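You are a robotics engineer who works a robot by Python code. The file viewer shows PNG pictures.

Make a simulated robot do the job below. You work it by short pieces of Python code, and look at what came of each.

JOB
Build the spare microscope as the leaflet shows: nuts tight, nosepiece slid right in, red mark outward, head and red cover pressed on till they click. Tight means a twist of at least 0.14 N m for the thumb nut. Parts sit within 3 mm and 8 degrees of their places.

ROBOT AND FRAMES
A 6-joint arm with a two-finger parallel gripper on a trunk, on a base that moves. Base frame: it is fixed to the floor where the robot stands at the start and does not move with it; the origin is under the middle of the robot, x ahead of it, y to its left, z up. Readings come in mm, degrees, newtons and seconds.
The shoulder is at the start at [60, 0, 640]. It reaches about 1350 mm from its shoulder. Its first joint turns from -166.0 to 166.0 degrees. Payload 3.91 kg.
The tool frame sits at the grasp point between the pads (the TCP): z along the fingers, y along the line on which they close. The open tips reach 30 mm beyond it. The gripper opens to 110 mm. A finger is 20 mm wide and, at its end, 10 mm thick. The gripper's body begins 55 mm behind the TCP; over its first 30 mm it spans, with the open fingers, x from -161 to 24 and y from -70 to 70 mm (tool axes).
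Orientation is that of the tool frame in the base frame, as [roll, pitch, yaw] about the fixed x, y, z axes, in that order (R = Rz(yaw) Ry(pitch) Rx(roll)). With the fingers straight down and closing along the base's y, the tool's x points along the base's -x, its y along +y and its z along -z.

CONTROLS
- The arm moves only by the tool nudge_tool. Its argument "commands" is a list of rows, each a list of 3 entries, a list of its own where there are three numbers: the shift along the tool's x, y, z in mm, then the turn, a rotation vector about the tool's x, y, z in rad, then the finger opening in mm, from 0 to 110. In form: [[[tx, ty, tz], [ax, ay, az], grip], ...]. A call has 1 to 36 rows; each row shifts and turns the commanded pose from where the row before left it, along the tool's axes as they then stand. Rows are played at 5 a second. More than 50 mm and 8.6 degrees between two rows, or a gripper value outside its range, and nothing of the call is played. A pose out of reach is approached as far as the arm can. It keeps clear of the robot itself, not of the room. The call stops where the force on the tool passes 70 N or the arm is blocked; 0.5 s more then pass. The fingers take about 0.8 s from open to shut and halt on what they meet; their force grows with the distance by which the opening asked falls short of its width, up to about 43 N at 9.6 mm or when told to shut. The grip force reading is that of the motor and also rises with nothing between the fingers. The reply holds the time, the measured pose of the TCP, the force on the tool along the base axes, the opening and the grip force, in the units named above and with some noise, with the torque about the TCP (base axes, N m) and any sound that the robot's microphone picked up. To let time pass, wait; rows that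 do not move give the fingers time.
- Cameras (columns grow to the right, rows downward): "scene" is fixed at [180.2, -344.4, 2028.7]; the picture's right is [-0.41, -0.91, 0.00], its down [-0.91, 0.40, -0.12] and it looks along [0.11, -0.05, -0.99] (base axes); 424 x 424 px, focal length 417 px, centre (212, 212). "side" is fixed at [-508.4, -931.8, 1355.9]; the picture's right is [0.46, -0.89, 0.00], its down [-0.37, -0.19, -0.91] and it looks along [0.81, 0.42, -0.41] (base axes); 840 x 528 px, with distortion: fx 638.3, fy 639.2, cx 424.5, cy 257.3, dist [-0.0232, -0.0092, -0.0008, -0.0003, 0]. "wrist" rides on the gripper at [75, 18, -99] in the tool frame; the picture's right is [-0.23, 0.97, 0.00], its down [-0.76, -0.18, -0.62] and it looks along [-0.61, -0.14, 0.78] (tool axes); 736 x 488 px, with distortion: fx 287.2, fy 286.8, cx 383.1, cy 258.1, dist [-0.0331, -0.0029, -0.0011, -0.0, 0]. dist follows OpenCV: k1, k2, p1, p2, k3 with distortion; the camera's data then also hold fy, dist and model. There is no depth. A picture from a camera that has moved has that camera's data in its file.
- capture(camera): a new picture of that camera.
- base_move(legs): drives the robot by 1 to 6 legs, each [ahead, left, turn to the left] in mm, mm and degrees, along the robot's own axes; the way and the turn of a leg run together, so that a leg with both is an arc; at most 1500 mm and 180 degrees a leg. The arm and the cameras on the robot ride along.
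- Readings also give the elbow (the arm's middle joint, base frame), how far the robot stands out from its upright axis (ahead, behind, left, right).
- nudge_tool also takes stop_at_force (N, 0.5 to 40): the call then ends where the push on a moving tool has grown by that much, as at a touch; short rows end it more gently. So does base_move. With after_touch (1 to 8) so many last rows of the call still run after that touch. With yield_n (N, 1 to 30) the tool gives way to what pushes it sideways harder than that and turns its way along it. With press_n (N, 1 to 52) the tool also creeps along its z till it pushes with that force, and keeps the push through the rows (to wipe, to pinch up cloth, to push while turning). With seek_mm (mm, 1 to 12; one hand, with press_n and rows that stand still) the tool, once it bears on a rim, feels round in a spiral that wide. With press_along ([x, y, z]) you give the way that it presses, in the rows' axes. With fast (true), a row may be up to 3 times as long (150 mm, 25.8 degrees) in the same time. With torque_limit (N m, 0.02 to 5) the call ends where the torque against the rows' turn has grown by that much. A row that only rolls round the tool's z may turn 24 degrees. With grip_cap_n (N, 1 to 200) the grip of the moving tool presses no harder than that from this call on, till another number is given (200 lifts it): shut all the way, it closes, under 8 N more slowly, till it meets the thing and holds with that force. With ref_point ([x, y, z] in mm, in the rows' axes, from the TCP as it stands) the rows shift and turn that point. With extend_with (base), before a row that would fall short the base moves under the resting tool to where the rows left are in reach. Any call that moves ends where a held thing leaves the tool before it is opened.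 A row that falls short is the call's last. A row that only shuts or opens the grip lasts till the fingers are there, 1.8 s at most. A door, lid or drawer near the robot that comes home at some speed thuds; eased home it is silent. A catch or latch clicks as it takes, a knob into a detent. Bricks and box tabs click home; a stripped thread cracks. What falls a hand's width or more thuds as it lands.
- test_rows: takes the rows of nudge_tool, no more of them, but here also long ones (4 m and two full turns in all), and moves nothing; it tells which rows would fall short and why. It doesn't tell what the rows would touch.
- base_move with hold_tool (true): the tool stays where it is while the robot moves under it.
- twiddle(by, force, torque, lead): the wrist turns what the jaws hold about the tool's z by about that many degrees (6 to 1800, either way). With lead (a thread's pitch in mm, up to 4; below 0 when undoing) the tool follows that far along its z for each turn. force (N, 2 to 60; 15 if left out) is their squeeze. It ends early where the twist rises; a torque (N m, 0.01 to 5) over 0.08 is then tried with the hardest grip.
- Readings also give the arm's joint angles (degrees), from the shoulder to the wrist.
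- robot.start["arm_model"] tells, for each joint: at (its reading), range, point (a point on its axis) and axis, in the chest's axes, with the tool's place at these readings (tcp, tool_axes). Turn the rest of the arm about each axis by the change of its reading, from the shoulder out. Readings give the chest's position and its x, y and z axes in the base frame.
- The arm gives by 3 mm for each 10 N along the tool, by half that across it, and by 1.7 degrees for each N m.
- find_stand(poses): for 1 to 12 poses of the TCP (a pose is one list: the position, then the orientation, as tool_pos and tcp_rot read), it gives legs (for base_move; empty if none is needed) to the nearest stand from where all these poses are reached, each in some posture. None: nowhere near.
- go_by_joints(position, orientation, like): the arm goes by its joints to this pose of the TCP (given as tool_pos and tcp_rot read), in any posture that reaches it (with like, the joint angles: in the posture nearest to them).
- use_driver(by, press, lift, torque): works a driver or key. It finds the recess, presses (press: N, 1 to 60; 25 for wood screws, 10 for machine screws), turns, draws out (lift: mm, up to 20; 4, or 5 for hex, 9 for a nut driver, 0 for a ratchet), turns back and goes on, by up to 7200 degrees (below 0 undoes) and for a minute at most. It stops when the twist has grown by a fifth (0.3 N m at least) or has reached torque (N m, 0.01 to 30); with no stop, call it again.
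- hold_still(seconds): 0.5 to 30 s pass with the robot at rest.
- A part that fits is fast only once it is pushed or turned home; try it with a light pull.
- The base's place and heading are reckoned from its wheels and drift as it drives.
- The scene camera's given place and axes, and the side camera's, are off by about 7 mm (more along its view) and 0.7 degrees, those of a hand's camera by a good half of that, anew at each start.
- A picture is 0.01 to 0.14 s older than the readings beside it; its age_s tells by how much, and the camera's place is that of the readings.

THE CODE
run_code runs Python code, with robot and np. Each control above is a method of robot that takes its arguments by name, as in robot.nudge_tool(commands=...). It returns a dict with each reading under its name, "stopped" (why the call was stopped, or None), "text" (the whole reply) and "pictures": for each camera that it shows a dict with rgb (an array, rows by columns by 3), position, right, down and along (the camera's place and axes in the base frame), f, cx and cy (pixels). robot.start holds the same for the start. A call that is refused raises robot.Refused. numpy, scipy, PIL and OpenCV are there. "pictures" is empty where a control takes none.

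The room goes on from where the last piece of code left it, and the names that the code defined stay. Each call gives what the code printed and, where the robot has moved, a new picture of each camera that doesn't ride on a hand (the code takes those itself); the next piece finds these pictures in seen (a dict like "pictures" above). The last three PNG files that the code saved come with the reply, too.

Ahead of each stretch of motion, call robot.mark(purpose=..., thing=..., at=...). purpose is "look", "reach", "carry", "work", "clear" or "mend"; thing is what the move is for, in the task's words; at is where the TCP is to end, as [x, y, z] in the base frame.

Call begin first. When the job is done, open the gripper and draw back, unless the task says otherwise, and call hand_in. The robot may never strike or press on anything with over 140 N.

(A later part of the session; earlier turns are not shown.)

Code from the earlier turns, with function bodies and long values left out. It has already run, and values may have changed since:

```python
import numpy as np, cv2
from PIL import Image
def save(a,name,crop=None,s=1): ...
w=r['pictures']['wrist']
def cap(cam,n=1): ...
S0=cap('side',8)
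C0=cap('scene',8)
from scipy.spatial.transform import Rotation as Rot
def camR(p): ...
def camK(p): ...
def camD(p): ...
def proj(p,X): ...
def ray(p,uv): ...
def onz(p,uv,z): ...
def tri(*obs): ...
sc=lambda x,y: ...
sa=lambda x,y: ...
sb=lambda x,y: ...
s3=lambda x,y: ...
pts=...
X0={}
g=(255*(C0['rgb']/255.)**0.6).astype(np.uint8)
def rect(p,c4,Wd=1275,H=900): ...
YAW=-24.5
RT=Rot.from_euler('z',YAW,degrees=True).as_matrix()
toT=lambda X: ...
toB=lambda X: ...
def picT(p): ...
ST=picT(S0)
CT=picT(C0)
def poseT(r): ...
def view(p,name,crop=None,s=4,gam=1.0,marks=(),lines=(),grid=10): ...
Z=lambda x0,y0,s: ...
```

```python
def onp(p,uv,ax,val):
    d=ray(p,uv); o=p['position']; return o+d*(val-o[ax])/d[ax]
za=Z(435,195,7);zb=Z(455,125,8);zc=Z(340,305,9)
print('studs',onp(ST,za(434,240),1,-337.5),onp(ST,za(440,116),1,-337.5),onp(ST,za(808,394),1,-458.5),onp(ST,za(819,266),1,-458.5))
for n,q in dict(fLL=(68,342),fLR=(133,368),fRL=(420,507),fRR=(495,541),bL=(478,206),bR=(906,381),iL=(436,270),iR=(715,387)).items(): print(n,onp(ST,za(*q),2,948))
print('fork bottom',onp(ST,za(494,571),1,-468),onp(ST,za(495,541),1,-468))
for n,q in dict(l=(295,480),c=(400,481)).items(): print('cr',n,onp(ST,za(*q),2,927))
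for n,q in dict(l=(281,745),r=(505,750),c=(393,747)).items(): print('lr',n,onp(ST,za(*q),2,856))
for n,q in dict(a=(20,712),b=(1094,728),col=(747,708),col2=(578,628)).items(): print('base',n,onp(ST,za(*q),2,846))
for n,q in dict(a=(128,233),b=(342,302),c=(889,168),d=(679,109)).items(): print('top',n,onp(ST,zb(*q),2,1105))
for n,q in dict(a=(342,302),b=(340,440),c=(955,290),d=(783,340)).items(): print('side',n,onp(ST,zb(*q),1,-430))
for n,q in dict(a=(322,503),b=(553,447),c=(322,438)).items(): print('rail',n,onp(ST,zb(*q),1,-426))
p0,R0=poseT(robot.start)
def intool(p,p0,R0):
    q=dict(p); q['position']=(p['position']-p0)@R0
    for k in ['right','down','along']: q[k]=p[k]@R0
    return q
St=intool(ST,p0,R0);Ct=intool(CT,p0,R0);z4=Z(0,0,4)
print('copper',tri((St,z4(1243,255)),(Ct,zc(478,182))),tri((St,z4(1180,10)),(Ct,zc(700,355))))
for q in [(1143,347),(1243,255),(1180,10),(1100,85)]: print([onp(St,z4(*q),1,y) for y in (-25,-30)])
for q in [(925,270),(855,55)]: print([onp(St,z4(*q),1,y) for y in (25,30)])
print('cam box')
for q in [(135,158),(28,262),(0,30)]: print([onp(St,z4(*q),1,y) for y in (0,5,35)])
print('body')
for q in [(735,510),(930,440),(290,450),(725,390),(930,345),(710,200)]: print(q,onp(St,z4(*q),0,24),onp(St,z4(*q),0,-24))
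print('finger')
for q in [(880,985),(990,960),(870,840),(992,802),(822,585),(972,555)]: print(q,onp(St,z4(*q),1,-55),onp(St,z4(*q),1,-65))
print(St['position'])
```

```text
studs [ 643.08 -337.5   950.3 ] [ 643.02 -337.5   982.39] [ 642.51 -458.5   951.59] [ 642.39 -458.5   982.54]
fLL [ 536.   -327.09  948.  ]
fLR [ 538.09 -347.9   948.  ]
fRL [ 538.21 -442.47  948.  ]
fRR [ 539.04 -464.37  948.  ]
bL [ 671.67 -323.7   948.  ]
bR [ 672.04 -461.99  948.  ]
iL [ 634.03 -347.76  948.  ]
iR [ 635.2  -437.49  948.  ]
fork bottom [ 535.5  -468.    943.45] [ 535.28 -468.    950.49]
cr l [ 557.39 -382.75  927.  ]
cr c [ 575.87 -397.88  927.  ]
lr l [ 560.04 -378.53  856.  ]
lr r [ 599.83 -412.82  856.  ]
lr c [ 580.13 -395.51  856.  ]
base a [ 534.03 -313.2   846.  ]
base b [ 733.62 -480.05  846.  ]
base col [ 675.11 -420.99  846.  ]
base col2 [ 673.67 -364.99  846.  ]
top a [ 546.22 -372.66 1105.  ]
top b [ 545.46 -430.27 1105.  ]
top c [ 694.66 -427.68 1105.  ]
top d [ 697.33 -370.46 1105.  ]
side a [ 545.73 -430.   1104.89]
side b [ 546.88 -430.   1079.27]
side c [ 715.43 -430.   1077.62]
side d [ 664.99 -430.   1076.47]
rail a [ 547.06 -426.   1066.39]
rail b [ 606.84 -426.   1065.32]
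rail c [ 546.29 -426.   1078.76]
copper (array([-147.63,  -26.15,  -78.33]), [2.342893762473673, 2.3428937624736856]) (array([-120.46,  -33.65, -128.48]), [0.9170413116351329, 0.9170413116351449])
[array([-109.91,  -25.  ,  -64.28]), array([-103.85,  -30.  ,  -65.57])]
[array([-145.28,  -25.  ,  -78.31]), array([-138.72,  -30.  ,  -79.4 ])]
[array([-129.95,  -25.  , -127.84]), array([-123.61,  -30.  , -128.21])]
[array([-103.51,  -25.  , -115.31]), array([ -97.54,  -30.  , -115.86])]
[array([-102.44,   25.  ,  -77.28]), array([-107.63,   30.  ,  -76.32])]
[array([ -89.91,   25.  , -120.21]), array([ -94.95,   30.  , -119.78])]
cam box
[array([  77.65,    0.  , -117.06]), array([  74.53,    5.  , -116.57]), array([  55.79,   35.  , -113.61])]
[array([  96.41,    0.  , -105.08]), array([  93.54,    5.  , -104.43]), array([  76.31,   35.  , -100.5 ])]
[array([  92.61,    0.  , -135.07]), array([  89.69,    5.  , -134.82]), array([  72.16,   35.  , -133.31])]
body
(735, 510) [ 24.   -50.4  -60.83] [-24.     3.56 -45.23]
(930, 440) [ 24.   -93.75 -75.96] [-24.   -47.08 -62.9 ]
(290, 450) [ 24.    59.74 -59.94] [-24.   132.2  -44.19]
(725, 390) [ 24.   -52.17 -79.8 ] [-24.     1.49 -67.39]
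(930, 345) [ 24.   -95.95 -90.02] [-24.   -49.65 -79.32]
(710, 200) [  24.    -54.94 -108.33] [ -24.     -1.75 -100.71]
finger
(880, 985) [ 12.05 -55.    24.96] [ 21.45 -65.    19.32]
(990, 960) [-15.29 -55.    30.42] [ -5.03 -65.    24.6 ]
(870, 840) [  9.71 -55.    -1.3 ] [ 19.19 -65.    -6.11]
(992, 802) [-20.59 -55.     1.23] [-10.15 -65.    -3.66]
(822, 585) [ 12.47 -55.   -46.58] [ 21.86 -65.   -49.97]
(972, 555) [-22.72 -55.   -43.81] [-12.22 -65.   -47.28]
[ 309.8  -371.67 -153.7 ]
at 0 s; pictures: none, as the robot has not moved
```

```python
AM=robot.start['arm_model']; JI=[0,1,3,4,5,6]
AP=np.array(AM['point']);AX=np.array(AM['axis']);AT=np.array(AM['at']);RG=np.array(AM['range'])
TA=np.array(AM['tool_axes']).T
last=robot.start
def chest(r=None):
    r=r or last; return toT(r['chest position']),RT.T@np.array(r['chest axes']).T
def rodr(a,t):
    a=a/np.linalg.norm(a);K=np.array([[0,-a[2],a[1]],[a[2],0,-a[0]],[-a[1],a[0],0]]);return np.eye(3)+np.sin(t)*K+(1-np.cos(t))*K@K
def fk(q,ch=None):
    t,R=ch or chest(); t=t.copy(); P=[];A=[]
    for j in JI:
        P.append(R@AP[j]+t);A.append(R@AX[j])
        Rj=rodr(AX[j],np.radians(q[j]-AT[j])); t=t+R@(AP[j]-Rj@AP[j]); R=R@Rj
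    return R@np.array(AM['tcp'])+t,R@TA,np.array(P),np.array(A)
def ik(p,R,q,ch=None):
    q=np.array(q,float)
    for it in range(60):
        pp,RR,P,A=fk(q,ch)
        e=np.r_[p-pp,300*Rot.from_matrix(R@RR.T).as_rotvec()]
        if np.linalg.norm(e)<.05: break
        J=np.r_[np.cross(A,pp-P).T,300*A.T]
        d=np.linalg.solve(J.T@J+25*np.eye(6),J.T@e); d*=min(1,.3/np.abs(d).max())
        q[JI]+=np.degrees(d)
    return q,np.linalg.norm(e)
def ori(psi,th,roll=0):
    s,c,S,C=np.sin(np.radians(psi)),np.cos(np.radians(psi)),np.sin(np.radians(th)),np.cos(np.radians(th))
    return np.array([[-S*c,-S*s,-C],[-s,c,0],[C*c,C*s,-S]]).T@Rot.from_euler('z',roll,degrees=True).as_matrix()
def boxpts(c,h,R=np.eye(3),st=5):
    g=[np.linspace(-v,v,max(2,int(np.ceil(2*v/st))+1)) for v in h]
    G=np.array(np.meshgrid(*g)).reshape(3,-1).T; G=G[(np.abs(G)>=np.array(h)-1e-6).any(1)]
    return G@R.T+c
def cylpts(r,z0,z1,st=6):
    a=np.linspace(0,2*np.pi,int(2*np.pi*r/st)+6);return np.array([[r*np.cos(t),r*np.sin(t),z] for t in a for z in np.linspace(z0,z1,int(abs(z1-z0)/st)+2)])
Wt=intool(picT(w),p0,R0); Rwc=camR(Wt).T
Rcop=Rot.from_euler('y',-20,degrees=True).as_matrix()
HB={'body':boxpts([0,0,-80],[24,66,25]),'flange':cylpts(38,-105,-165),'cam':boxpts(Wt['position']-22*Rwc[:,2],[17,13,17],Rwc),
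    'cambr':np.linspace([35,8,-137],[85,20,-125],10),'copper':boxpts([-122,0,-97],[24,31,29],Rcop),'coplens':cylpts(14,-75,-66)+[-132,0,0],'copbr':boxpts([-75,0,-137],[40,15,14])}
def hand(op):
    H=dict(HB)
    H['fing']=np.vstack([np.vstack([boxpts([0,s*(op/2+5),15],[10,5,15],st=3),boxpts([0,s*(op/2+7),-27.5],[12,7,27.5],st=4)]) for s in (1,-1)])
    return H
def B(x0,x1,y0,y1,z0,z1): return ('b',np.array([x0+x1,y0+y1,z0+z1])/2,np.abs([x1-x0,y1-y0,z1-z0])/2,np.eye(3))
def Cy(x,y,r,z0,z1): return ('c',np.array([x,y,(z0+z1)/2]),np.array([r,abs(z1-z0)/2]),np.eye(3))
def sdf(o,P):
    Q=(P-o[1])@o[3]
    d=(np.abs(Q) if o[0]=='b' else np.c_[np.hypot(Q[:,0],Q[:,1]),np.abs(Q[:,2])])-o[2]
    return np.linalg.norm(np.maximum(d,0),axis=1)+np.minimum(d.max(1),0)
def mkenv(mx=587,my=-398,zt=808):
    d=zt-808;M=lambda x0,x1,y0,y1,z0,z1:B(mx+x0,mx+x1,my+y0,my+y1,z0+d,z1+d)
    return dict(table=B(219,790,-2000,1500,zt-40,zt),wall=B(792,900,-2000,1500,0,2500),scanner=B(520,790,-1200,-735,zt,1075),
     leaflet=('b',np.array([636,37,938]),np.array([3,215,151]),Rot.from_euler('yz',[30,1.8],degrees=True).as_matrix()),
     base=M(-75,155,-85,85,808,846),column=M(90,145,-30,30,846,1080),over=M(-32,145,-30,30,1078,1105),rails=M(-32,32,-26,26,1065,1078),topring=Cy(mx,my,30,1105+d,1116+d),
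     forkL=M(-42,95,47,70,941,950),forkR=M(-42,95,-70,-47,941,950),forkB=M(55,95,-70,70,930,950),cring=Cy(mx,my,25,918+d,927+d),cbr=M(20,90,-12,12,918,927),
     lring=Cy(mx,my,26,846+d,856+d),knob=M(95,140,-68,68,890,935),studL=Cy(mx+67,my+60,3,950+d,982+d),studR=Cy(mx+67,my-60,3,950+d,982+d))
ENV=mkenv()
ENV.update(tray=B(286,494,-680,-335,808,813),nose=Cy(436,-417,30,812,880),noseT=B(423,472,-436,-398,880,888),lamp=Cy(431,-504,24,812,843),blue=Cy(358,-418,17,812,828),
 cond=Cy(351,-481,24,812,850),condT=Cy(351,-481,11,812,865),ep1=Cy(329,-582,16,812,867),ep2=Cy(329,-641,16,812,867),head=B(395,495,-648,-546,812,906),h1=Cy(329,-378,24,812,822),h2=Cy(329,-517,24,812,832),
 nut1=Cy(370,-268,11,808,823),nut2=Cy(640,-619,11,808,823),red=Cy(732,-640,17,808,823),stage=B(276,418,13,163,808,840),bar=B(436,490,15,161,808,836))
def clear(p,R,op,q=None,ch=None,skip=(),extra=None):
    H=hand(op)
    if extra is not None: H['held']=extra
    S={k:(v@R.T+p,0) for k,v in H.items()}
    if q is not None:
        _,_,P,A=fk(q,ch)
        S['upper']=(np.linspace(P[1],P[2],30),68);S['fore']=(np.linspace(P[2],P[4],30),52);S['wrist']=(np.vstack([np.linspace(P[4],p-R[:,2]*175,4),P[4]+A[4]*15,P[4]-A[4]*15]),45)
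    out=[]
    for k,(Pn,r) in S.items():
        c=Pn.mean(0);rad=np.linalg.norm(Pn-c,axis=1).max()
        for n,o in ENV.items():
            if n in skip or (k,n) in skip: continue
            if sdf(o,c[None])[0]-rad-r>45: continue
            out.append((round(float(sdf(o,Pn).min()-r),1),k,n))
    return sorted(out)
def ikfresh(p,R,ch):
    # elbow-up seed
    t,Rc=ch; W=Rc.T@(p-205*R[:,2]-t); best=None
    for q5,q6 in [(0,60),(0,-40),(80,70),(-80,70),(150,50),(-150,50)]:
      for q7 in (0,120,-120):
        q,e=ik(p,R,[-np.degrees(np.arctan2(W[1],W[0])),0,0,115,q5,q6,q7],ch); q=(q+180)%360-180
        if e<1 and abs(q[1])<80 and q[3]>10:
            if best is None: best=[]
            if not any(np.abs(q-b).max()<3 for b in best): best.append(q)
    return best
def tcp(g,R,d=22): return np.array(g,float)-R[:,2]*d
KP={'lamp pick':((431,-504,835),ori(0,70)),'edge':((270,-290,825),ori(-30,17)),'lamp place':((587,-398,876),ori(-55,20)),'cond pick':((351,-481,850),ori(-20,25)),
'stage pick':((290,88,835),ori(0,0,90)),'stage pick2':((290,88,835),ori(0,0,-90)),'stage place':((540,-398,955),ori(0,0,90)),'bar pick':((447,30,832),ori(90,45)),'bar place':((654,-338,965),ori(-90,45)),
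'nutR':((654,-458,975),ori(95,40)),'nose':((587,-398,1055),ori(0,15)),'red':((732,-640,816),ori(-30,60)),'ep':((510,-398,1200),ori(0,45))}
for by in (-300,-400):
    ch=(chest()[0]+[0,by,0],chest()[1]);print('---',by)
    for k,(g,R) in KP.items():
        p=tcp(g,R);qs=ikfresh(p,R,ch)
        print(k,[q[JI].round().astype(int).tolist() for q in qs] if qs else None,[c for c in clear(p,R,50,qs[0],ch) if c[1]!='fing'][:3] if qs else '')
```

```text
--- -300
lamp pick [[62, -19, 131, 15, 52, -45], [62, -19, 131, -165, -52, 135]] [(-0.6, 'body', 'head'), (24.6, 'body', 'noseT'), (26.8, 'copper', 'forkR')]
edge [[-49, -50, 162, -69, 96, 115], [-49, -50, 162, 111, -96, -65]] [(16.6, 'body', 'table'), (108.4, 'fore', 'table'), (125.9, 'upper', 'table')]
lamp place [[17, -10, 136, -88, 56, 120], [17, -10, 136, 92, -56, -60]] [(9.5, 'body', 'forkL'), (9.8, 'copper', 'rails'), (11.8, 'cam', 'table')]
cond pick [[77, -41, 154, 80, 30, -94], [77, -41, 154, -100, -30, 86]] [(9.0, 'cam', 'table'), (33.7, 'cambr', 'table'), (39.9, 'body', 'h1')]
stage pick [[-64, -6, 147, -91, 89, -129], [-64, -6, 147, 89, -89, 52]] [(6.0, 'body', 'table'), (12.5, 'copper', 'table'), (21.4, 'coplens', 'table')]
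stage pick2 [[-64, -6, 147, -91, 89, 51], [-64, -6, 147, 89, -89, -129]] [(6.0, 'body', 'table'), (12.5, 'copper', 'table'), (21.4, 'coplens', 'table')]
stage place [[50, -25, 146, 137, 39, -54], [50, -25, 146, -43, -39, 126]] [(1.0, 'body', 'noseT'), (9.0, 'body', 'nose'), (18.0, 'copper', 'head')]
bar pick [[4, -12, 132, 54, 55, -100], [4, -12, 132, -126, -55, 80]] [(42.2, 'cam', 'table'), (59.3, 'body', 'stage'), (61.5, 'body', 'table')]
bar place [[15, 2, 104, -44, 85, 108], [15, 2, 104, 136, -85, -72]] [(-2.9, 'cam', 'leaflet'), (5.3, 'cambr', 'leaflet'), (9.2, 'copper', 'over')]
nutR [[55, 12, 92, 41, 106, -125], [55, 12, 92, -139, -106, 55]] [(22.3, 'copper', 'over'), (27.0, 'coplens', 'over'), (33.9, 'copper', 'topring')]
nose [[46, -25, 128, 84, 21, -89], [46, -25, 128, -96, -21, 91]] [(36.2, 'body', 'over'), (38.8, 'body', 'topring'), (40.1, 'body', 'rails')]
red [[53, 10, 107, -2, 33, 3], [53, 10, 107, 178, -33, -177]] [(-28.1, 'copper', 'wall'), (-13.5, 'coplens', 'wall'), (26.3, 'copper', 'scanner')]
ep [[47, -25, 102, 18, 61, -25], [47, -25, 102, -162, -61, 155]] [(129.1, 'upper', 'table'), (214.3, 'upper', 'tray'), (244.2, 'upper', 'h1')]
--- -400
lamp pick [[48, -24, 135, 10, 51, -28], [48, -24, 135, -170, -51, 152]] [(-0.6, 'body', 'head'), (24.6, 'body', 'noseT'), (26.8, 'copper', 'forkR')]
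edge [[-57, -33, 157, -63, 97, 130], [-57, -33, 157, 117, -97, -50]] [(16.6, 'body', 'table'), (105.9, 'upper', 'table'), (108.4, 'fore', 'table')]
lamp place [[4, -8, 133, -81, 67, 121], [4, -8, 133, 99, -67, -59]] [(9.5, 'body', 'forkL'), (9.8, 'copper', 'rails'), (11.8, 'cam', 'table')]
cond pick [[44, -51, 157, -5, 9, 5], [44, -51, 157, 175, -9, -175]] [(9.0, 'cam', 'table'), (33.7, 'cambr', 'table'), (39.9, 'body', 'h1')]
stage pick [[-64, 3, 137, -91, 89, -129], [-64, 3, 137, 89, -89, 51]] [(6.0, 'body', 'table'), (12.5, 'copper', 'table'), (21.4, 'coplens', 'table')]
stage pick2 [[-64, 3, 137, -91, 89, 51], [-64, 3, 137, 89, -89, -129]] [(6.0, 'body', 'table'), (12.5, 'copper', 'table'), (21.4, 'coplens', 'table')]
stage place [[30, -28, 148, 170, 30, -81], [30, -28, 148, -10, -30, 99]] [(1.0, 'body', 'noseT'), (9.0, 'body', 'nose'), (18.0, 'copper', 'head')]
bar pick [[-7, -7, 128, 55, 47, -93], [-7, -7, 128, -125, -47, 87]] [(42.2, 'cam', 'table'), (59.3, 'body', 'stage'), (61.5, 'body', 'table')]
bar place [[6, 4, 101, -42, 91, 114], [6, 4, 101, 138, -91, -66]] [(-2.9, 'cam', 'leaflet'), (5.3, 'cambr', 'leaflet'), (9.2, 'copper', 'over')]
nutR [[47, 8, 98, 44, 100, -120], [47, 8, 98, -136, -100, 60]] [(22.3, 'copper', 'over'), (27.0, 'coplens', 'over'), (33.9, 'copper', 'topring')]
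nose [[29, -27, 130, 59, 5, -60], [29, -27, 130, -120, -5, 119]] [(36.2, 'body', 'over'), (38.8, 'body', 'topring'), (40.1, 'body', 'rails')]
red [[44, 6, 111, -9, 33, 17], [44, 6, 111, 171, -33, -163]] [(-28.1, 'copper', 'wall'), (-13.5, 'coplens', 'wall'), (26.3, 'copper', 'scanner')]
ep [[29, -27, 104, 4, 58, -5], [29, -27, 104, -176, -58, 175]] [(132.9, 'upper', 'table'), (210.1, 'upper', 'tray'), (229.2, 'upper', 'h1')]
at 0 s; pictures: none, as the robot has not moved
```

```python
W0=picT(w)
print([onz(CT,q,0) for q in [(0,423),(212,423),(423,423)]],[onz(W0,q,0) for q in [(0,0),(200,0),(383,0),(500,0),(62,61)]])
print('fork tips',onz(CT,sc(747,503),950),onz(CT,sc(772,503),950),onz(CT,sc(880,505),950),onz(CT,sc(906,505),950),onz(CT,sc(812,480),856))
KP['lamp place']=((587,-398,876),ori(-15,35));KP['edge']=((270,-290,825),ori(-15,17));KP['red']=((732,-640,816),ori(-20,35));KP['nose pick']=((436,-417,872),ori(0,15));KP['ep pick']=((329,-582,855),ori(0,90));KP['cond pick']=((351,-481,850),ori(0,25))
for bx,by in ((-160,-150),(-200,-200),(-200,-300)):
    ch=(chest()[0]+[bx,by,0],chest()[1]);print('---',bx,by)
    for k,(g,R) in KP.items():
        p=tcp(g,R);qs=ikfresh(p,R,ch)
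        print(k,[q[JI].round().astype(int).tolist() for q in qs] if qs else None,[c for c in clear(p,R,50,qs[0],ch) if c[1] in('upper','fore','wrist')][:1] if qs else '')
```

```text
[array([-449.  ,  733.97,   -0.  ]), array([-438.91, -246.28,    0.  ]), array([ -428.87, -1221.89,     0.  ])] [array([   72.88, -2034.72,     0.  ]), array([   -5.92, -1248.15,     0.  ]), array([-118.69, -622.56,    0.  ]), array([-202.91, -227.22,    0.  ]), array([  268.22, -1835.27,     0.  ])]
fork tips [ 552.11 -332.79  950.  ] [ 552.34 -354.76  950.  ] [ 551.52 -449.66  950.  ] [ 551.76 -472.5   950.  ] [ 596.58 -403.23  856.  ]
--- -160 -150
lamp pick [[64, 3, 111, 16, 51, -48], [64, 3, 111, -164, -51, 132]] [(131.7, 'fore', 'condT')]
edge [[58, -32, 157, 133, 24, -141], [58, -32, 157, -47, -24, 39]] []
lamp place [[48, 1, 118, 49, 9, -53], [48, 1, 118, -131, -9, 127]] [(76.5, 'fore', 'noseT')]
cond pick [[79, -8, 134, 88, 48, -117], [79, -8, 134, -92, -48, 63]] [(104.4, 'fore', 'table')]
stage pick [[-27, -16, 156, 59, -66, 56], [-27, -16, 156, -121, 66, -124]] [(106.3, 'fore', 'table')]
stage pick2 [[-27, -16, 156, -121, 66, 56], [-27, -16, 156, 59, -66, -124]] [(106.3, 'fore', 'table')]
stage place [[58, -2, 127, 132, 47, -52], [58, -2, 127, -48, -47, 128]] [(81.0, 'fore', 'h1')]
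bar pick [[25, 1, 119, 49, 69, -113], [25, 1, 119, -131, -69, 67]] [(132.5, 'fore', 'table')]
bar place [[28, 17, 85, -46, 79, 96], [28, 17, 85, 134, -79, -84]] [(29.1, 'wrist', 'leaflet')]
nutR [[58, 35, 58, 42, 116, -119], [58, 35, 58, -138, -116, 61]] [(56.0, 'fore', 'over')]
nose [[54, -3, 111, 91, 29, -99], [54, -3, 111, -89, -29, 81]] [(254.0, 'upper', 'table')]
red [[59, 25, 92, 54, 14, -62], [59, 25, 92, -126, -14, 118]] [(12.0, 'fore', 'head')]
ep [[55, -5, 86, 25, 60, -36], [55, -5, 86, -155, -60, 144]] [(257.3, 'upper', 'table')]
nose pick [[67, -7, 135, 110, 44, -130], [67, -7, 135, -70, -44, 50]] [(70.8, 'fore', 'table')]
ep pick [[71, 5, 105, 0, 70, -46], [71, 5, 105, 180, -70, 134], [71, 5, 105, -180, -70, 134]] [(183.9, 'fore', 'condT')]
--- -200 -200
lamp pick [[58, 3, 111, 14, 50, -41], [58, 3, 111, -166, -50, 139]] [(131.7, 'fore', 'condT')]
edge [[40, -30, 156, -3, -19, 2], [41, -30, 156, 177, 19, -178]] []
lamp place [[42, 3, 116, 19, 7, -20], [42, 3, 116, -161, -7, 160]] [(76.5, 'fore', 'noseT')]
cond pick [[71, -9, 135, 93, 41, -117], [71, -9, 135, -87, -41, 63]] [(104.4, 'fore', 'table')]
stage pick [[-27, -9, 150, 58, -67, 58], [-27, -9, 150, -122, 67, -122]] [(106.3, 'fore', 'table')]
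stage pick2 [[-27, -9, 150, -122, 67, 58], [-27, -9, 150, 58, -67, -122]] [(106.3, 'fore', 'table')]
stage place [[50, -1, 126, 140, 43, -58], [50, -1, 126, -40, -43, 122]] [(81.0, 'fore', 'h1')]
bar pick [[20, 5, 115, 50, 66, -110], [20, 5, 115, -130, -66, 70]] [(132.5, 'fore', 'table')]
bar place [[25, 21, 80, -45, 83, 97], [25, 21, 80, 135, -83, -83]] [(29.1, 'wrist', 'leaflet')]
nutR [[54, 36, 56, 44, 114, -115], [54, 36, 56, -136, -114, 65]] [(61.4, 'fore', 'scanner')]
nose [[48, -2, 110, 93, 23, -100], [48, -2, 110, -87, -23, 80]] [(290.1, 'upper', 'table')]
red [[54, 26, 91, 44, 12, -49], [54, 26, 91, -136, -12, 131]] [(11.0, 'fore', 'head')]
ep [[49, -4, 85, 20, 58, -29], [49, -4, 85, -160, -58, 151]] [(294.4, 'upper', 'table')]
nose pick [[58, -7, 135, 119, 38, -135], [58, -7, 135, -61, -38, 45]] [(70.8, 'fore', 'table')]
ep pick [[65, 5, 105, 0, 70, -41], [65, 5, 105, 180, -70, 139]] [(183.9, 'fore', 'condT')]
--- -200 -300
lamp pick [[49, -1, 116, 11, 48, -31], [49, -1, 116, -169, -48, 149]] [(131.7, 'fore', 'condT')]
edge [[13, -30, 156, -122, 30, 134], [13, -30, 156, 58, -30, -46]] []
lamp place [[32, 1, 118, -44, 9, 48], [32, 1, 118, 136, -9, -132]] [(76.5, 'fore', 'noseT')]
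cond pick [[60, -16, 141, 99, 32, -117], [60, -16, 141, -81, -32, 63]] []
stage pick [[-36, -1, 142, 66, -72, 55], [-36, -1, 142, -114, 72, -125]] [(106.3, 'fore', 'table')]
stage pick2 [[-36, -1, 142, -114, 72, 55], [-36, -1, 142, 66, -72, -125]] [(106.3, 'fore', 'table')]
stage place [[40, -4, 130, 155, 38, -70], [40, -4, 130, -25, -38, 110]] [(68.6, 'fore', 'condT')]
bar pick [[11, 6, 113, 52, 60, -104], [11, 6, 113, -128, -60, 76]] [(132.5, 'fore', 'table')]
bar place [[18, 21, 79, -45, 88, 102], [18, 21, 79, 135, -88, -78]] [(29.1, 'wrist', 'leaflet')]
nutR [[48, 30, 65, 45, 108, -114], [48, 30, 65, -135, -108, 66]] [(61.4, 'fore', 'scanner')]
nose [[38, -5, 113, 99, 13, -103], [38, -5, 113, -81, -13, 77]] [(298.2, 'upper', 'table')]
red [[48, 22, 97, 24, 6, -26], [48, 22, 97, -156, -6, 154]] [(11.5, 'fore', 'head')]
ep [[38, -7, 88, 12, 55, -17], [38, -7, 88, -168, -55, 163]] [(301.5, 'upper', 'table')]
nose pick [[46, -11, 139, 135, 30, -144], [46, -11, 139, -45, -30, 36]] [(70.8, 'fore', 'table')]
ep pick [[57, -1, 112, 0, 69, -33], [57, -1, 112, 180, -69, 147], [57, -1, 112, -180, -69, 147]] [(222.0, 'fore', 'table')]
at 0 s; pictures: none, as the robot has not moved
```

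```python
LOG=[];PICS={}
def upd(r,quiet=False):
    global last
    last=r;LOG.append(r);p,R=poseT(r)
    if not quiet:
        z=R[:,2];y=R[:,1]
        print('t',r['t'],'p',p,'psi %.1f th %.1f'%(np.degrees(np.arctan2(z[1],z[0])),np.degrees(np.arcsin(-z[2]))),'y',np.round(y,3).tolist(),'F',toT(r['ft_force']),'M',toT(r['moment']),'op',r['opening'],r['gripper_force'],'q',np.round(r['joint angles']).astype(int)[JI],'stop:',r['stopped'])
        known=('t:','tool_pos','tcp_rot','ft_force','moment','opening','gripper_force','joint angles','elbow','robot x','stands out','chest')
        ex=[l for l in r['text'].split('\n') if not l.startswith(known)]
        if ex: print('   ',ex)
    return r
def mark(purpose,thing,p): robot.mark(purpose=purpose,thing=thing,at=[round(float(v),1) for v in toB(p)])
def snap(name,n=4,cams=('wrist','side','scene')):
    d={c:picT(cap(c,n)) for c in cams}; d['pose']=poseT(last); d['op']=last['opening']; PICS[name]=d; return d
snap('start')
mark('reach','lamp lens',poseT(last)[0])
leg=toB([-180,-310,0])
r=upd(robot.base_move(legs=[[float(leg[0]),float(leg[1]),0]],hold_tool=True));print(r['text'])
```

```text
t 7.8 p [  50.61 -593.34 1203.1 ] psi 141.0 th 89.8 y [-0.413, 0.911, 0.003] F [-0.53  0.2  -0.1 ] M [ 0.02 -0.01 -0.02] op 110.1 0.1 q [ 85 -20  94   0 106 -85] stop: None
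t: 7.8
tool_pos: [-200.0, -560.9, 1203.1]
tcp_rot: [179.8, -0.1, 179.9]
ft_force: [-0.4, 0.4, -0.1]
moment: [0.01, -0.02, -0.02]
opening: 110.1
gripper_force: 0.1
joint angles: [84.6, -20.1, 0.0, 94.0, 0.0, 106.2, -84.6]
elbow: [-249.2, -49.4, 1210.0]
robot x, y, heading: [-293.1, -209.8, -0.2]
stands out: [305.0, 305.0, 305.0, 421.0]
chest position: [-232.9, -209.5, 639.7]
chest axes: [[1.0, -0.0011, -0.001], [0.0011, 1.0, 0.0002], [0.001, -0.0002, 1.0]]
at 8 s; pictures: scene, side
```

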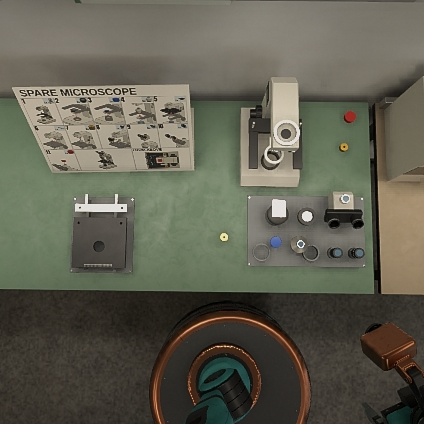

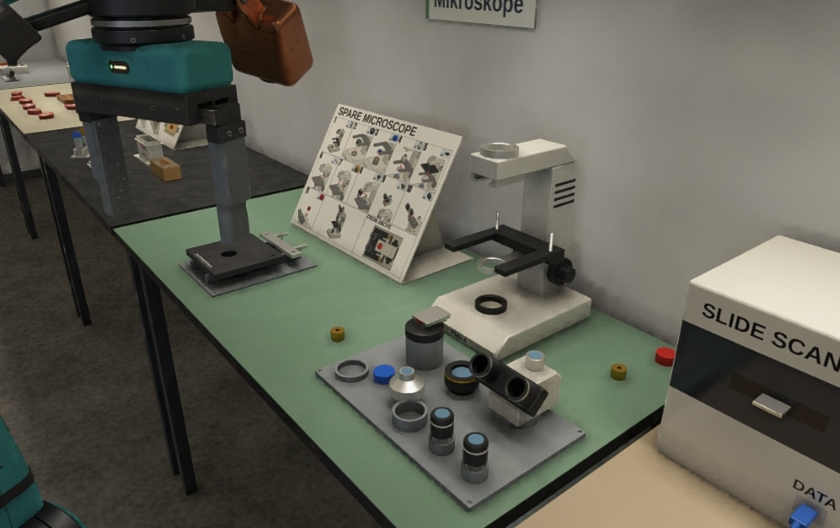

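```python
from scipy.spatial.transform import Slerp
from scipy.ndimage import gaussian_filter1d
GRIP=110.
def cur(): return poseT(last)
def plan(wps,v=40,wd=7.5,start=None,blend=0.0,ease=True):
    p,R=start or cur(); P=[p];Rs=[R];G=[GRIP]
    for a in wps:
        P.append(np.array(a[0],float));Rs.append(a[1] if a[1] is not None else Rs[-1]);G.append(a[2] if len(a)>2 and a[2] is not None else G[-1])
    vs=[(a[3] if len(a)>3 else v) for a in wps]
    T=np.r_[0,np.cumsum([max(np.linalg.norm(P[i+1]-P[i])/vs[i],np.degrees(Rot.from_matrix(Rs[i].T@Rs[i+1]).magnitude())/wd,1e-3) for i in range(len(wps))])]
    n=max(1,int(np.ceil(T[-1]+(1 if ease else 0)-1e-6)));wt=np.ones(n)
    if ease and n>2: wt[0]=wt[-1]=.5
    ts=np.minimum(np.cumsum(wt)/wt.sum()*T[-1],T[-1]); sl=Slerp(T,Rot.from_matrix(Rs)); P=np.array(P)
    at=lambda t:np.array([np.interp(t,T,P[:,k]) for k in range(3)])
    out=[]
    for t in ts:
        b=min(blend,t,T[-1]-t); tt=np.clip(t+np.linspace(-b,b,7),0,T[-1])
        out.append((at(tt).mean(1),sl(tt).mean().as_matrix(),float(np.interp(t,T,G))))
    return out
def torows(path,start=None):
    p,R=start or cur();rows=[]
    for a,Ra,g in path:
        rows.append([(R.T@(a-p)).tolist(),Rot.from_matrix(R.T@Ra).as_rotvec().tolist(),float(g)]);p,R=a,Ra
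    return rows
def check(path,skip=(),extra=None,op=None,q0=None,start=None,show=5):
    q=np.array(last['joint angles'] if q0 is None else q0,float);worst={};Q=[q];pp,RR=start or cur()
    for i,(p,R,g) in enumerate(path):
        for f in (.5,1):
            pf=pp+(p-pp)*f;Rf=RR@Rot.from_rotvec(f*Rot.from_matrix(RR.T@R).as_rotvec()).as_matrix()
            q,e=ik(pf,Rf,q)
            for d,a,b in clear(pf,Rf,op if op is not None else g,q,None,skip,extra):
                if d<worst.get((a,b),(1e9,))[0]: worst[(a,b)]=(d,i)
        Q.append(q);pp,RR=p,R
    Q=np.array(Q)[:,JI]
    print('rows',len(path),'qmin',Q.min(0).round(),'qmax',Q.max(0).round(),'end',Q[-1].round(),'maxstep',np.abs(np.diff(Q,axis=0)).max().round(),'LIMIT!' if ((Q<RG[JI,0])|(Q>RG[JI,1])).any() else '')
    print('  clear',sorted([(v[0],v[1],*k) for k,v in worst.items()])[:show]);return q
def run(path,quiet=False,**kw):
    global GRIP
    rows=torows(path)
    for i in range(0,len(rows),36):
        r=robot.nudge_tool(commands=rows[i:i+36],**kw);GRIP=rows[i:i+36][-1][2];upd(r,quiet and not r['stopped'])
        if r['stopped']: break
    return r
snap('s1')
pa=plan([((215,-520,1075),ori(8,62),90)]);check(pa)
mark('reach','lamp lens',pa[-1][0]);r=run(pa);print(r['pictures'].keys())
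d=snap('s2');view(d['wrist'],'a.png',(0,0,736,330),2,.8,grid=20)
view(d['side'],'b.png',(230,0,480,220),5,.6)
```

```text
rows 7 qmin [ 70. -24.  94.   0.  75. -85.] qmax [ 85. -20. 113.  23. 106. -56.] end [ 70. -24. 113.  23.  75. -56.] maxstep 6.0 
  clear [(291.0, 0, 'upper', 'table')]
t 10.4 p [ 212.62 -520.82 1074.9 ] psi 7.4 th 62.0 y [-0.141, 0.99, -0.006] F [ 0.46 -0.78  0.8 ] M [ 0.    0.01 -0.04] op 91.8 0.0 q [ 70 -24 113  23  75 -57] stop: None
    ["joints allow a turn about the tool's z of: [220.0, -110.0]"]
dict_keys([])
at 10 s; pictures: scene, side, a.png, b.png
```

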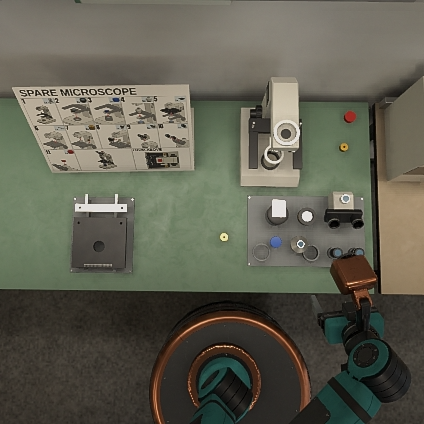

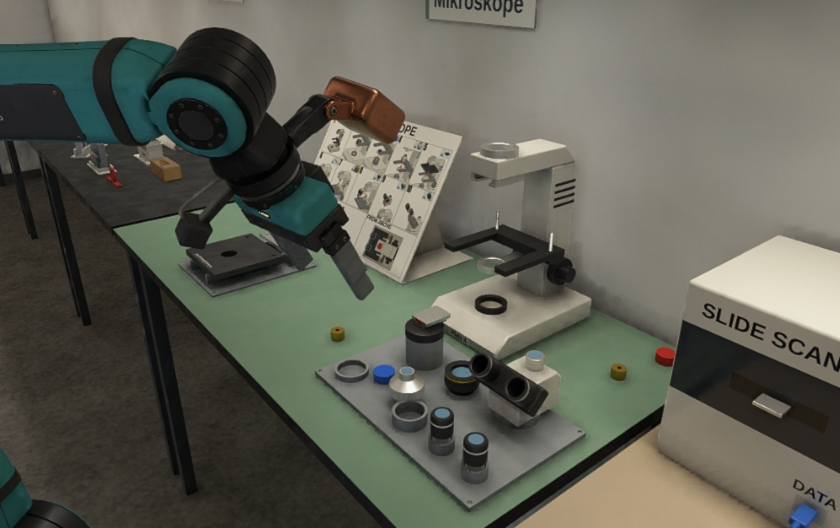

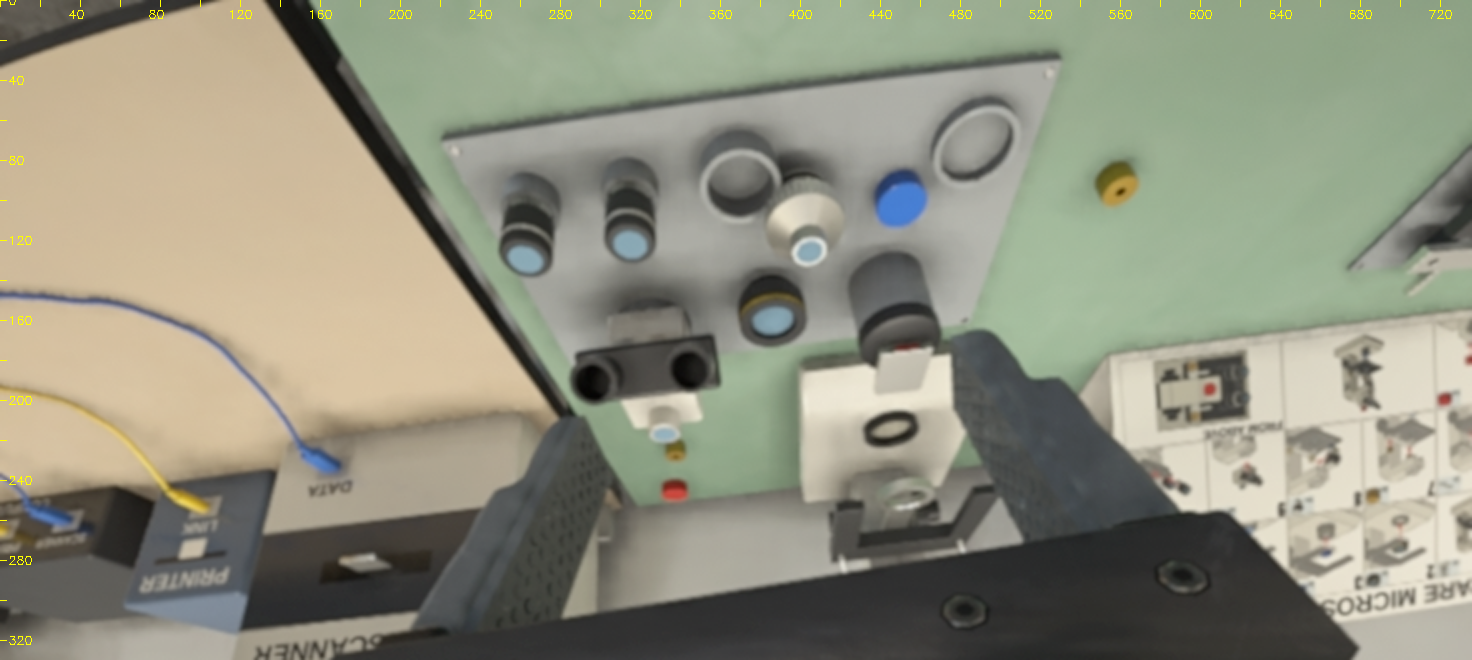

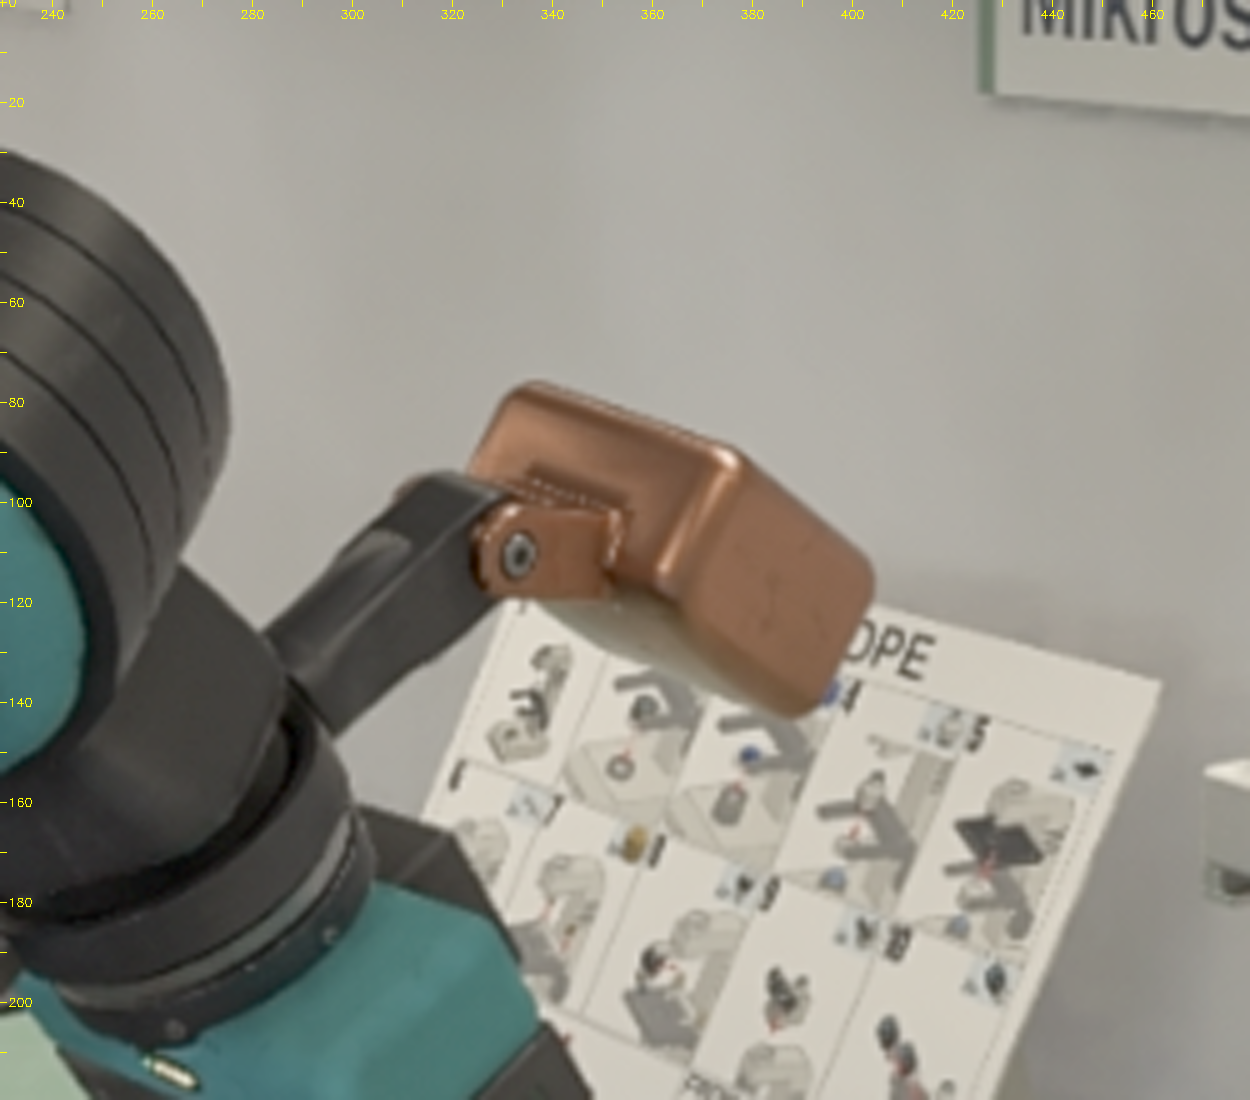

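```python
pa=plan([((325,-505,965),ori(0,45),70)]);check(pa)
mark('reach','lamp lens',pa[-1][0]);r=run(pa)
d=snap('s3');view(d['wrist'],'a.png',(0,0,736,330),2,.8,grid=20)
view(d['side'],'b.png',(200,90,480,370),4,.6)
```

```text
rows 5 qmin [ 60. -24. 113.  23.  42. -57.] qmax [ 70. -20. 126.  38.  75. -55.] end [ 60. -20. 126.  38.  42. -57.] maxstep 8.0 
  clear [(61.2, 4, 'fing', 'head'), (71.9, 4, 'fing', 'condT')]
t 11.9 p [ 327.43 -504.11  966.8 ] psi -0.1 th 45.0 y [0.007, 1.0, 0.005] F [-0.57  0.29  0.3 ] M [-0.01 -0.    0.01] op 69.8 0.0 q [ 60 -21 126  38  42 -56] stop: None
    ["joints allow a turn about the tool's z of: [230.0, -110.0]"]
at 12 s; pictures: scene, side, a.png, b.png
```

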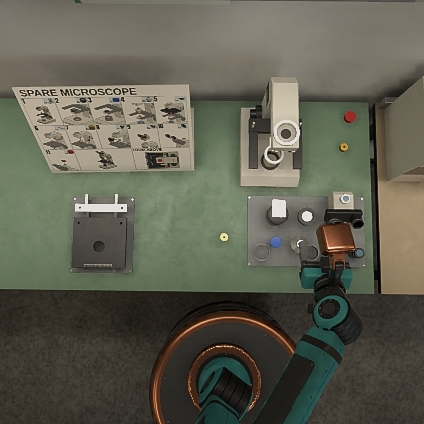

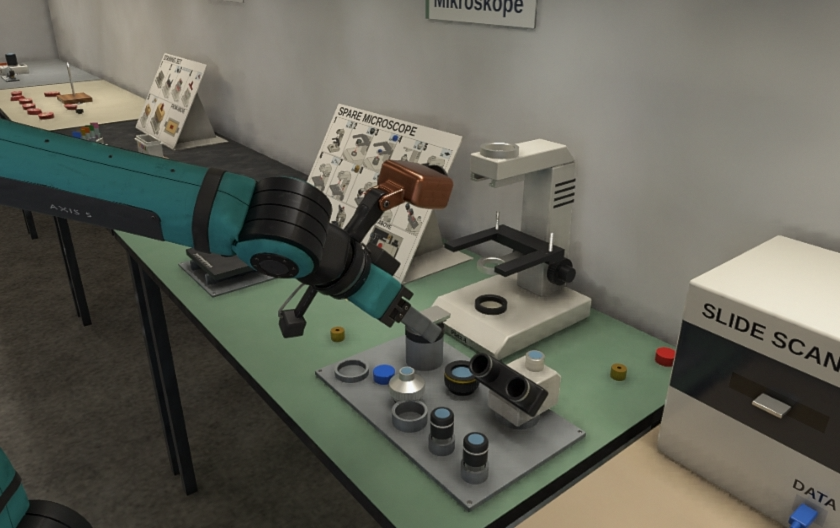

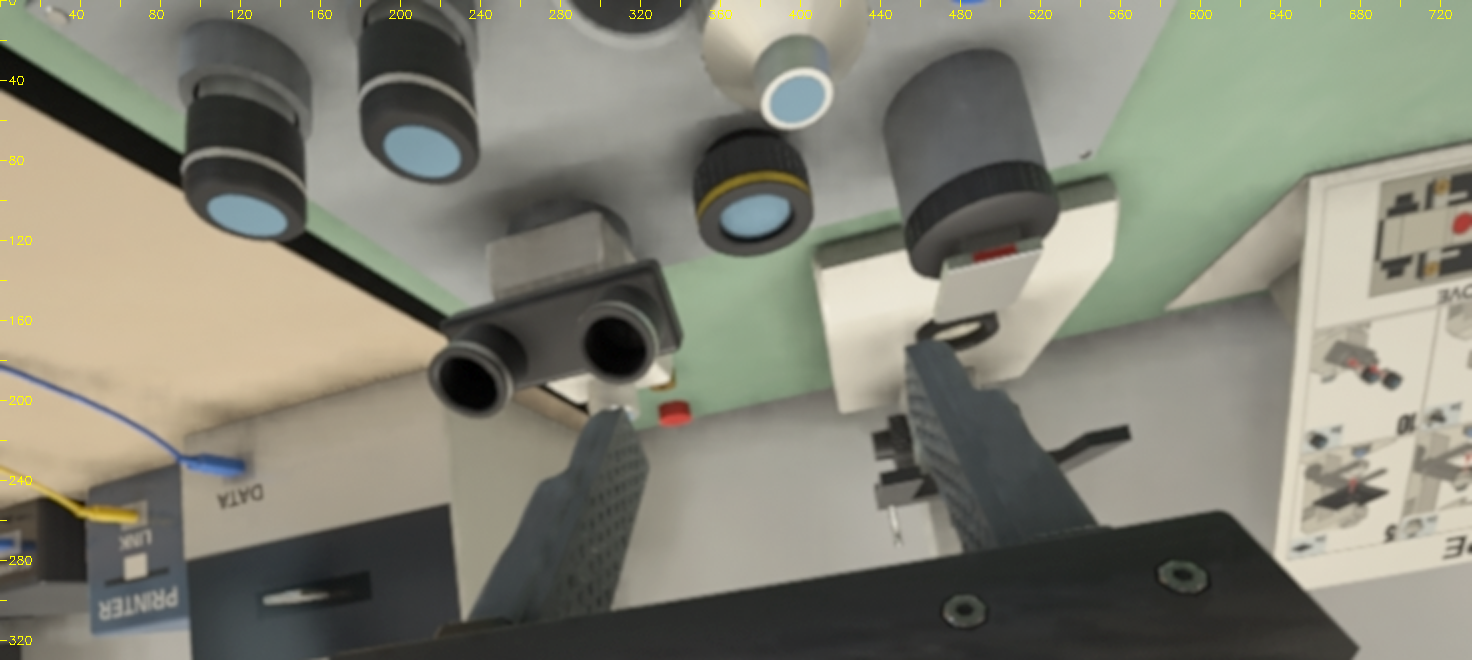

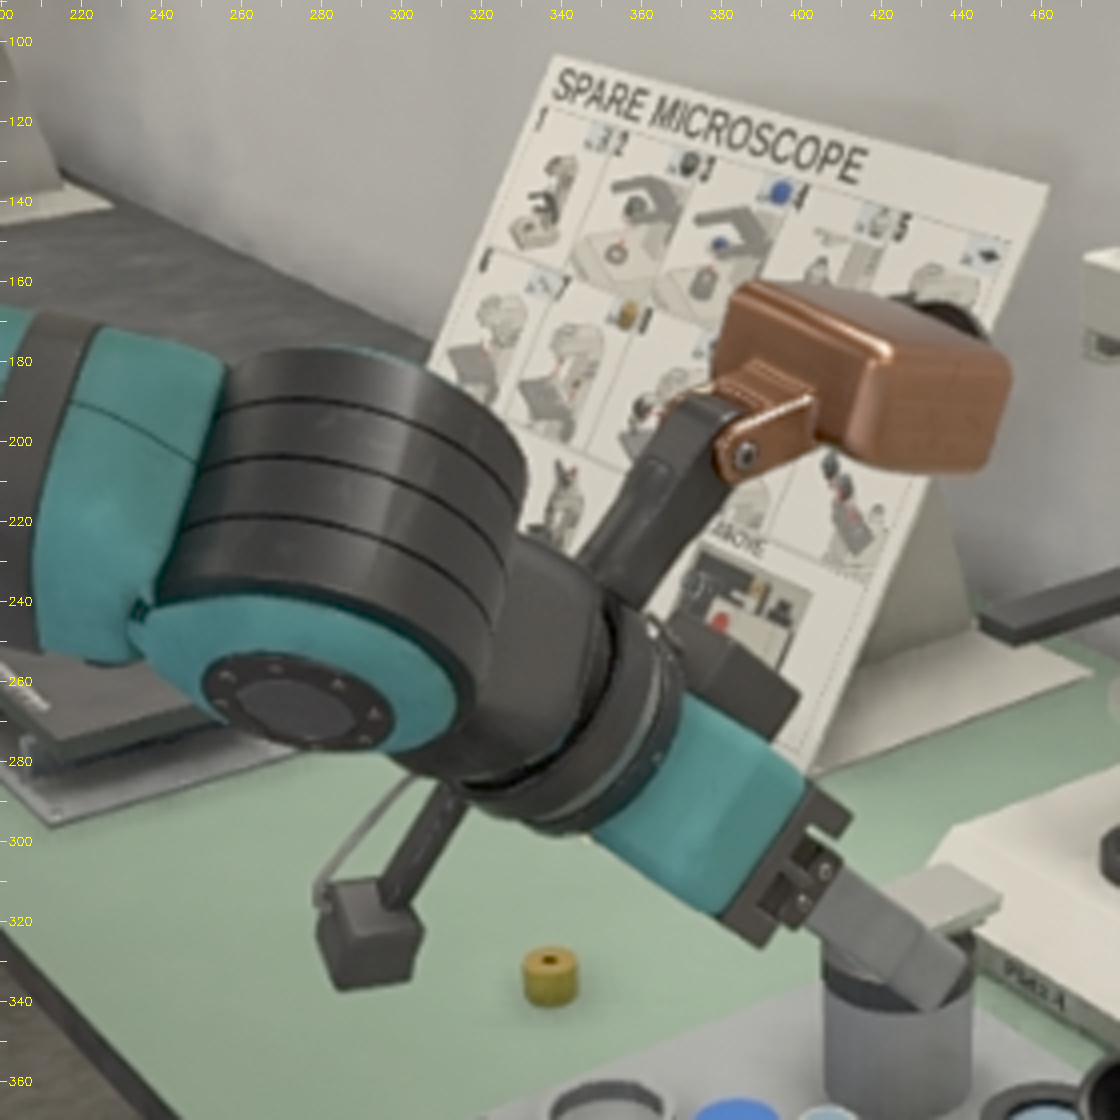

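```python
def posefrompic(p):
    Rc=camR(p).T; R=Rc@Rwc.T; return p['position']-R@Wt['position'],R
print(Wt['position'],Rwc)
for k in PICS:
    p,R=posefrompic(PICS[k]['wrist']);print(k,p,PICS[k]['pose'][0],np.degrees(Rot.from_matrix(R@PICS[k]['pose'][1].T).as_rotvec()))
for i in range(4):
    r=robot.capture(camera='wrist');print(list(r.keys()),posefrompic(picT(r['pictures']['wrist']))[0])
view(PICS['s1']['wrist'],'a.png',(240,150,540,310),5,.8)
view(PICS['s2']['wrist'],'b.png',(210,20,590,300),4,.8)
view(PICS['s3']['wrist'],'c.png',(210,20,590,300),4,.8)
```

```text
[ 74.7   18.35 -99.44] [[-0.23 -0.76 -0.61]
 [ 0.97 -0.18 -0.14]
 [ 0.   -0.62  0.78]]
start [  51.34 -591.57 1203.5 ] [  51.34 -591.57 1203.5 ] [ 0.  0. -0.]
s1 [  51.65 -594.25 1204.47] [  50.61 -593.34 1203.1 ] [-0.13 -0.03  0.06]
s2 [ 214.91 -521.71 1075.88] [ 212.62 -520.82 1074.9 ] [ 0.07 -0.05  0.05]
s3 [ 328.55 -504.75  966.31] [ 327.43 -504.11  966.8 ] [-0.01  0.05  0.16]
['stopped', 'text', 'taken', 'pictures'] [ 328.55 -504.75  966.31]
['stopped', 'text', 'taken', 'pictures'] [ 328.55 -504.75  966.31]
['stopped', 'text', 'taken', 'pictures'] [ 328.55 -504.75  966.31]
['stopped', 'text', 'taken', 'pictures'] [ 328.55 -504.75  966.31]
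at 12 s; pictures: a.png, b.png, c.png
```

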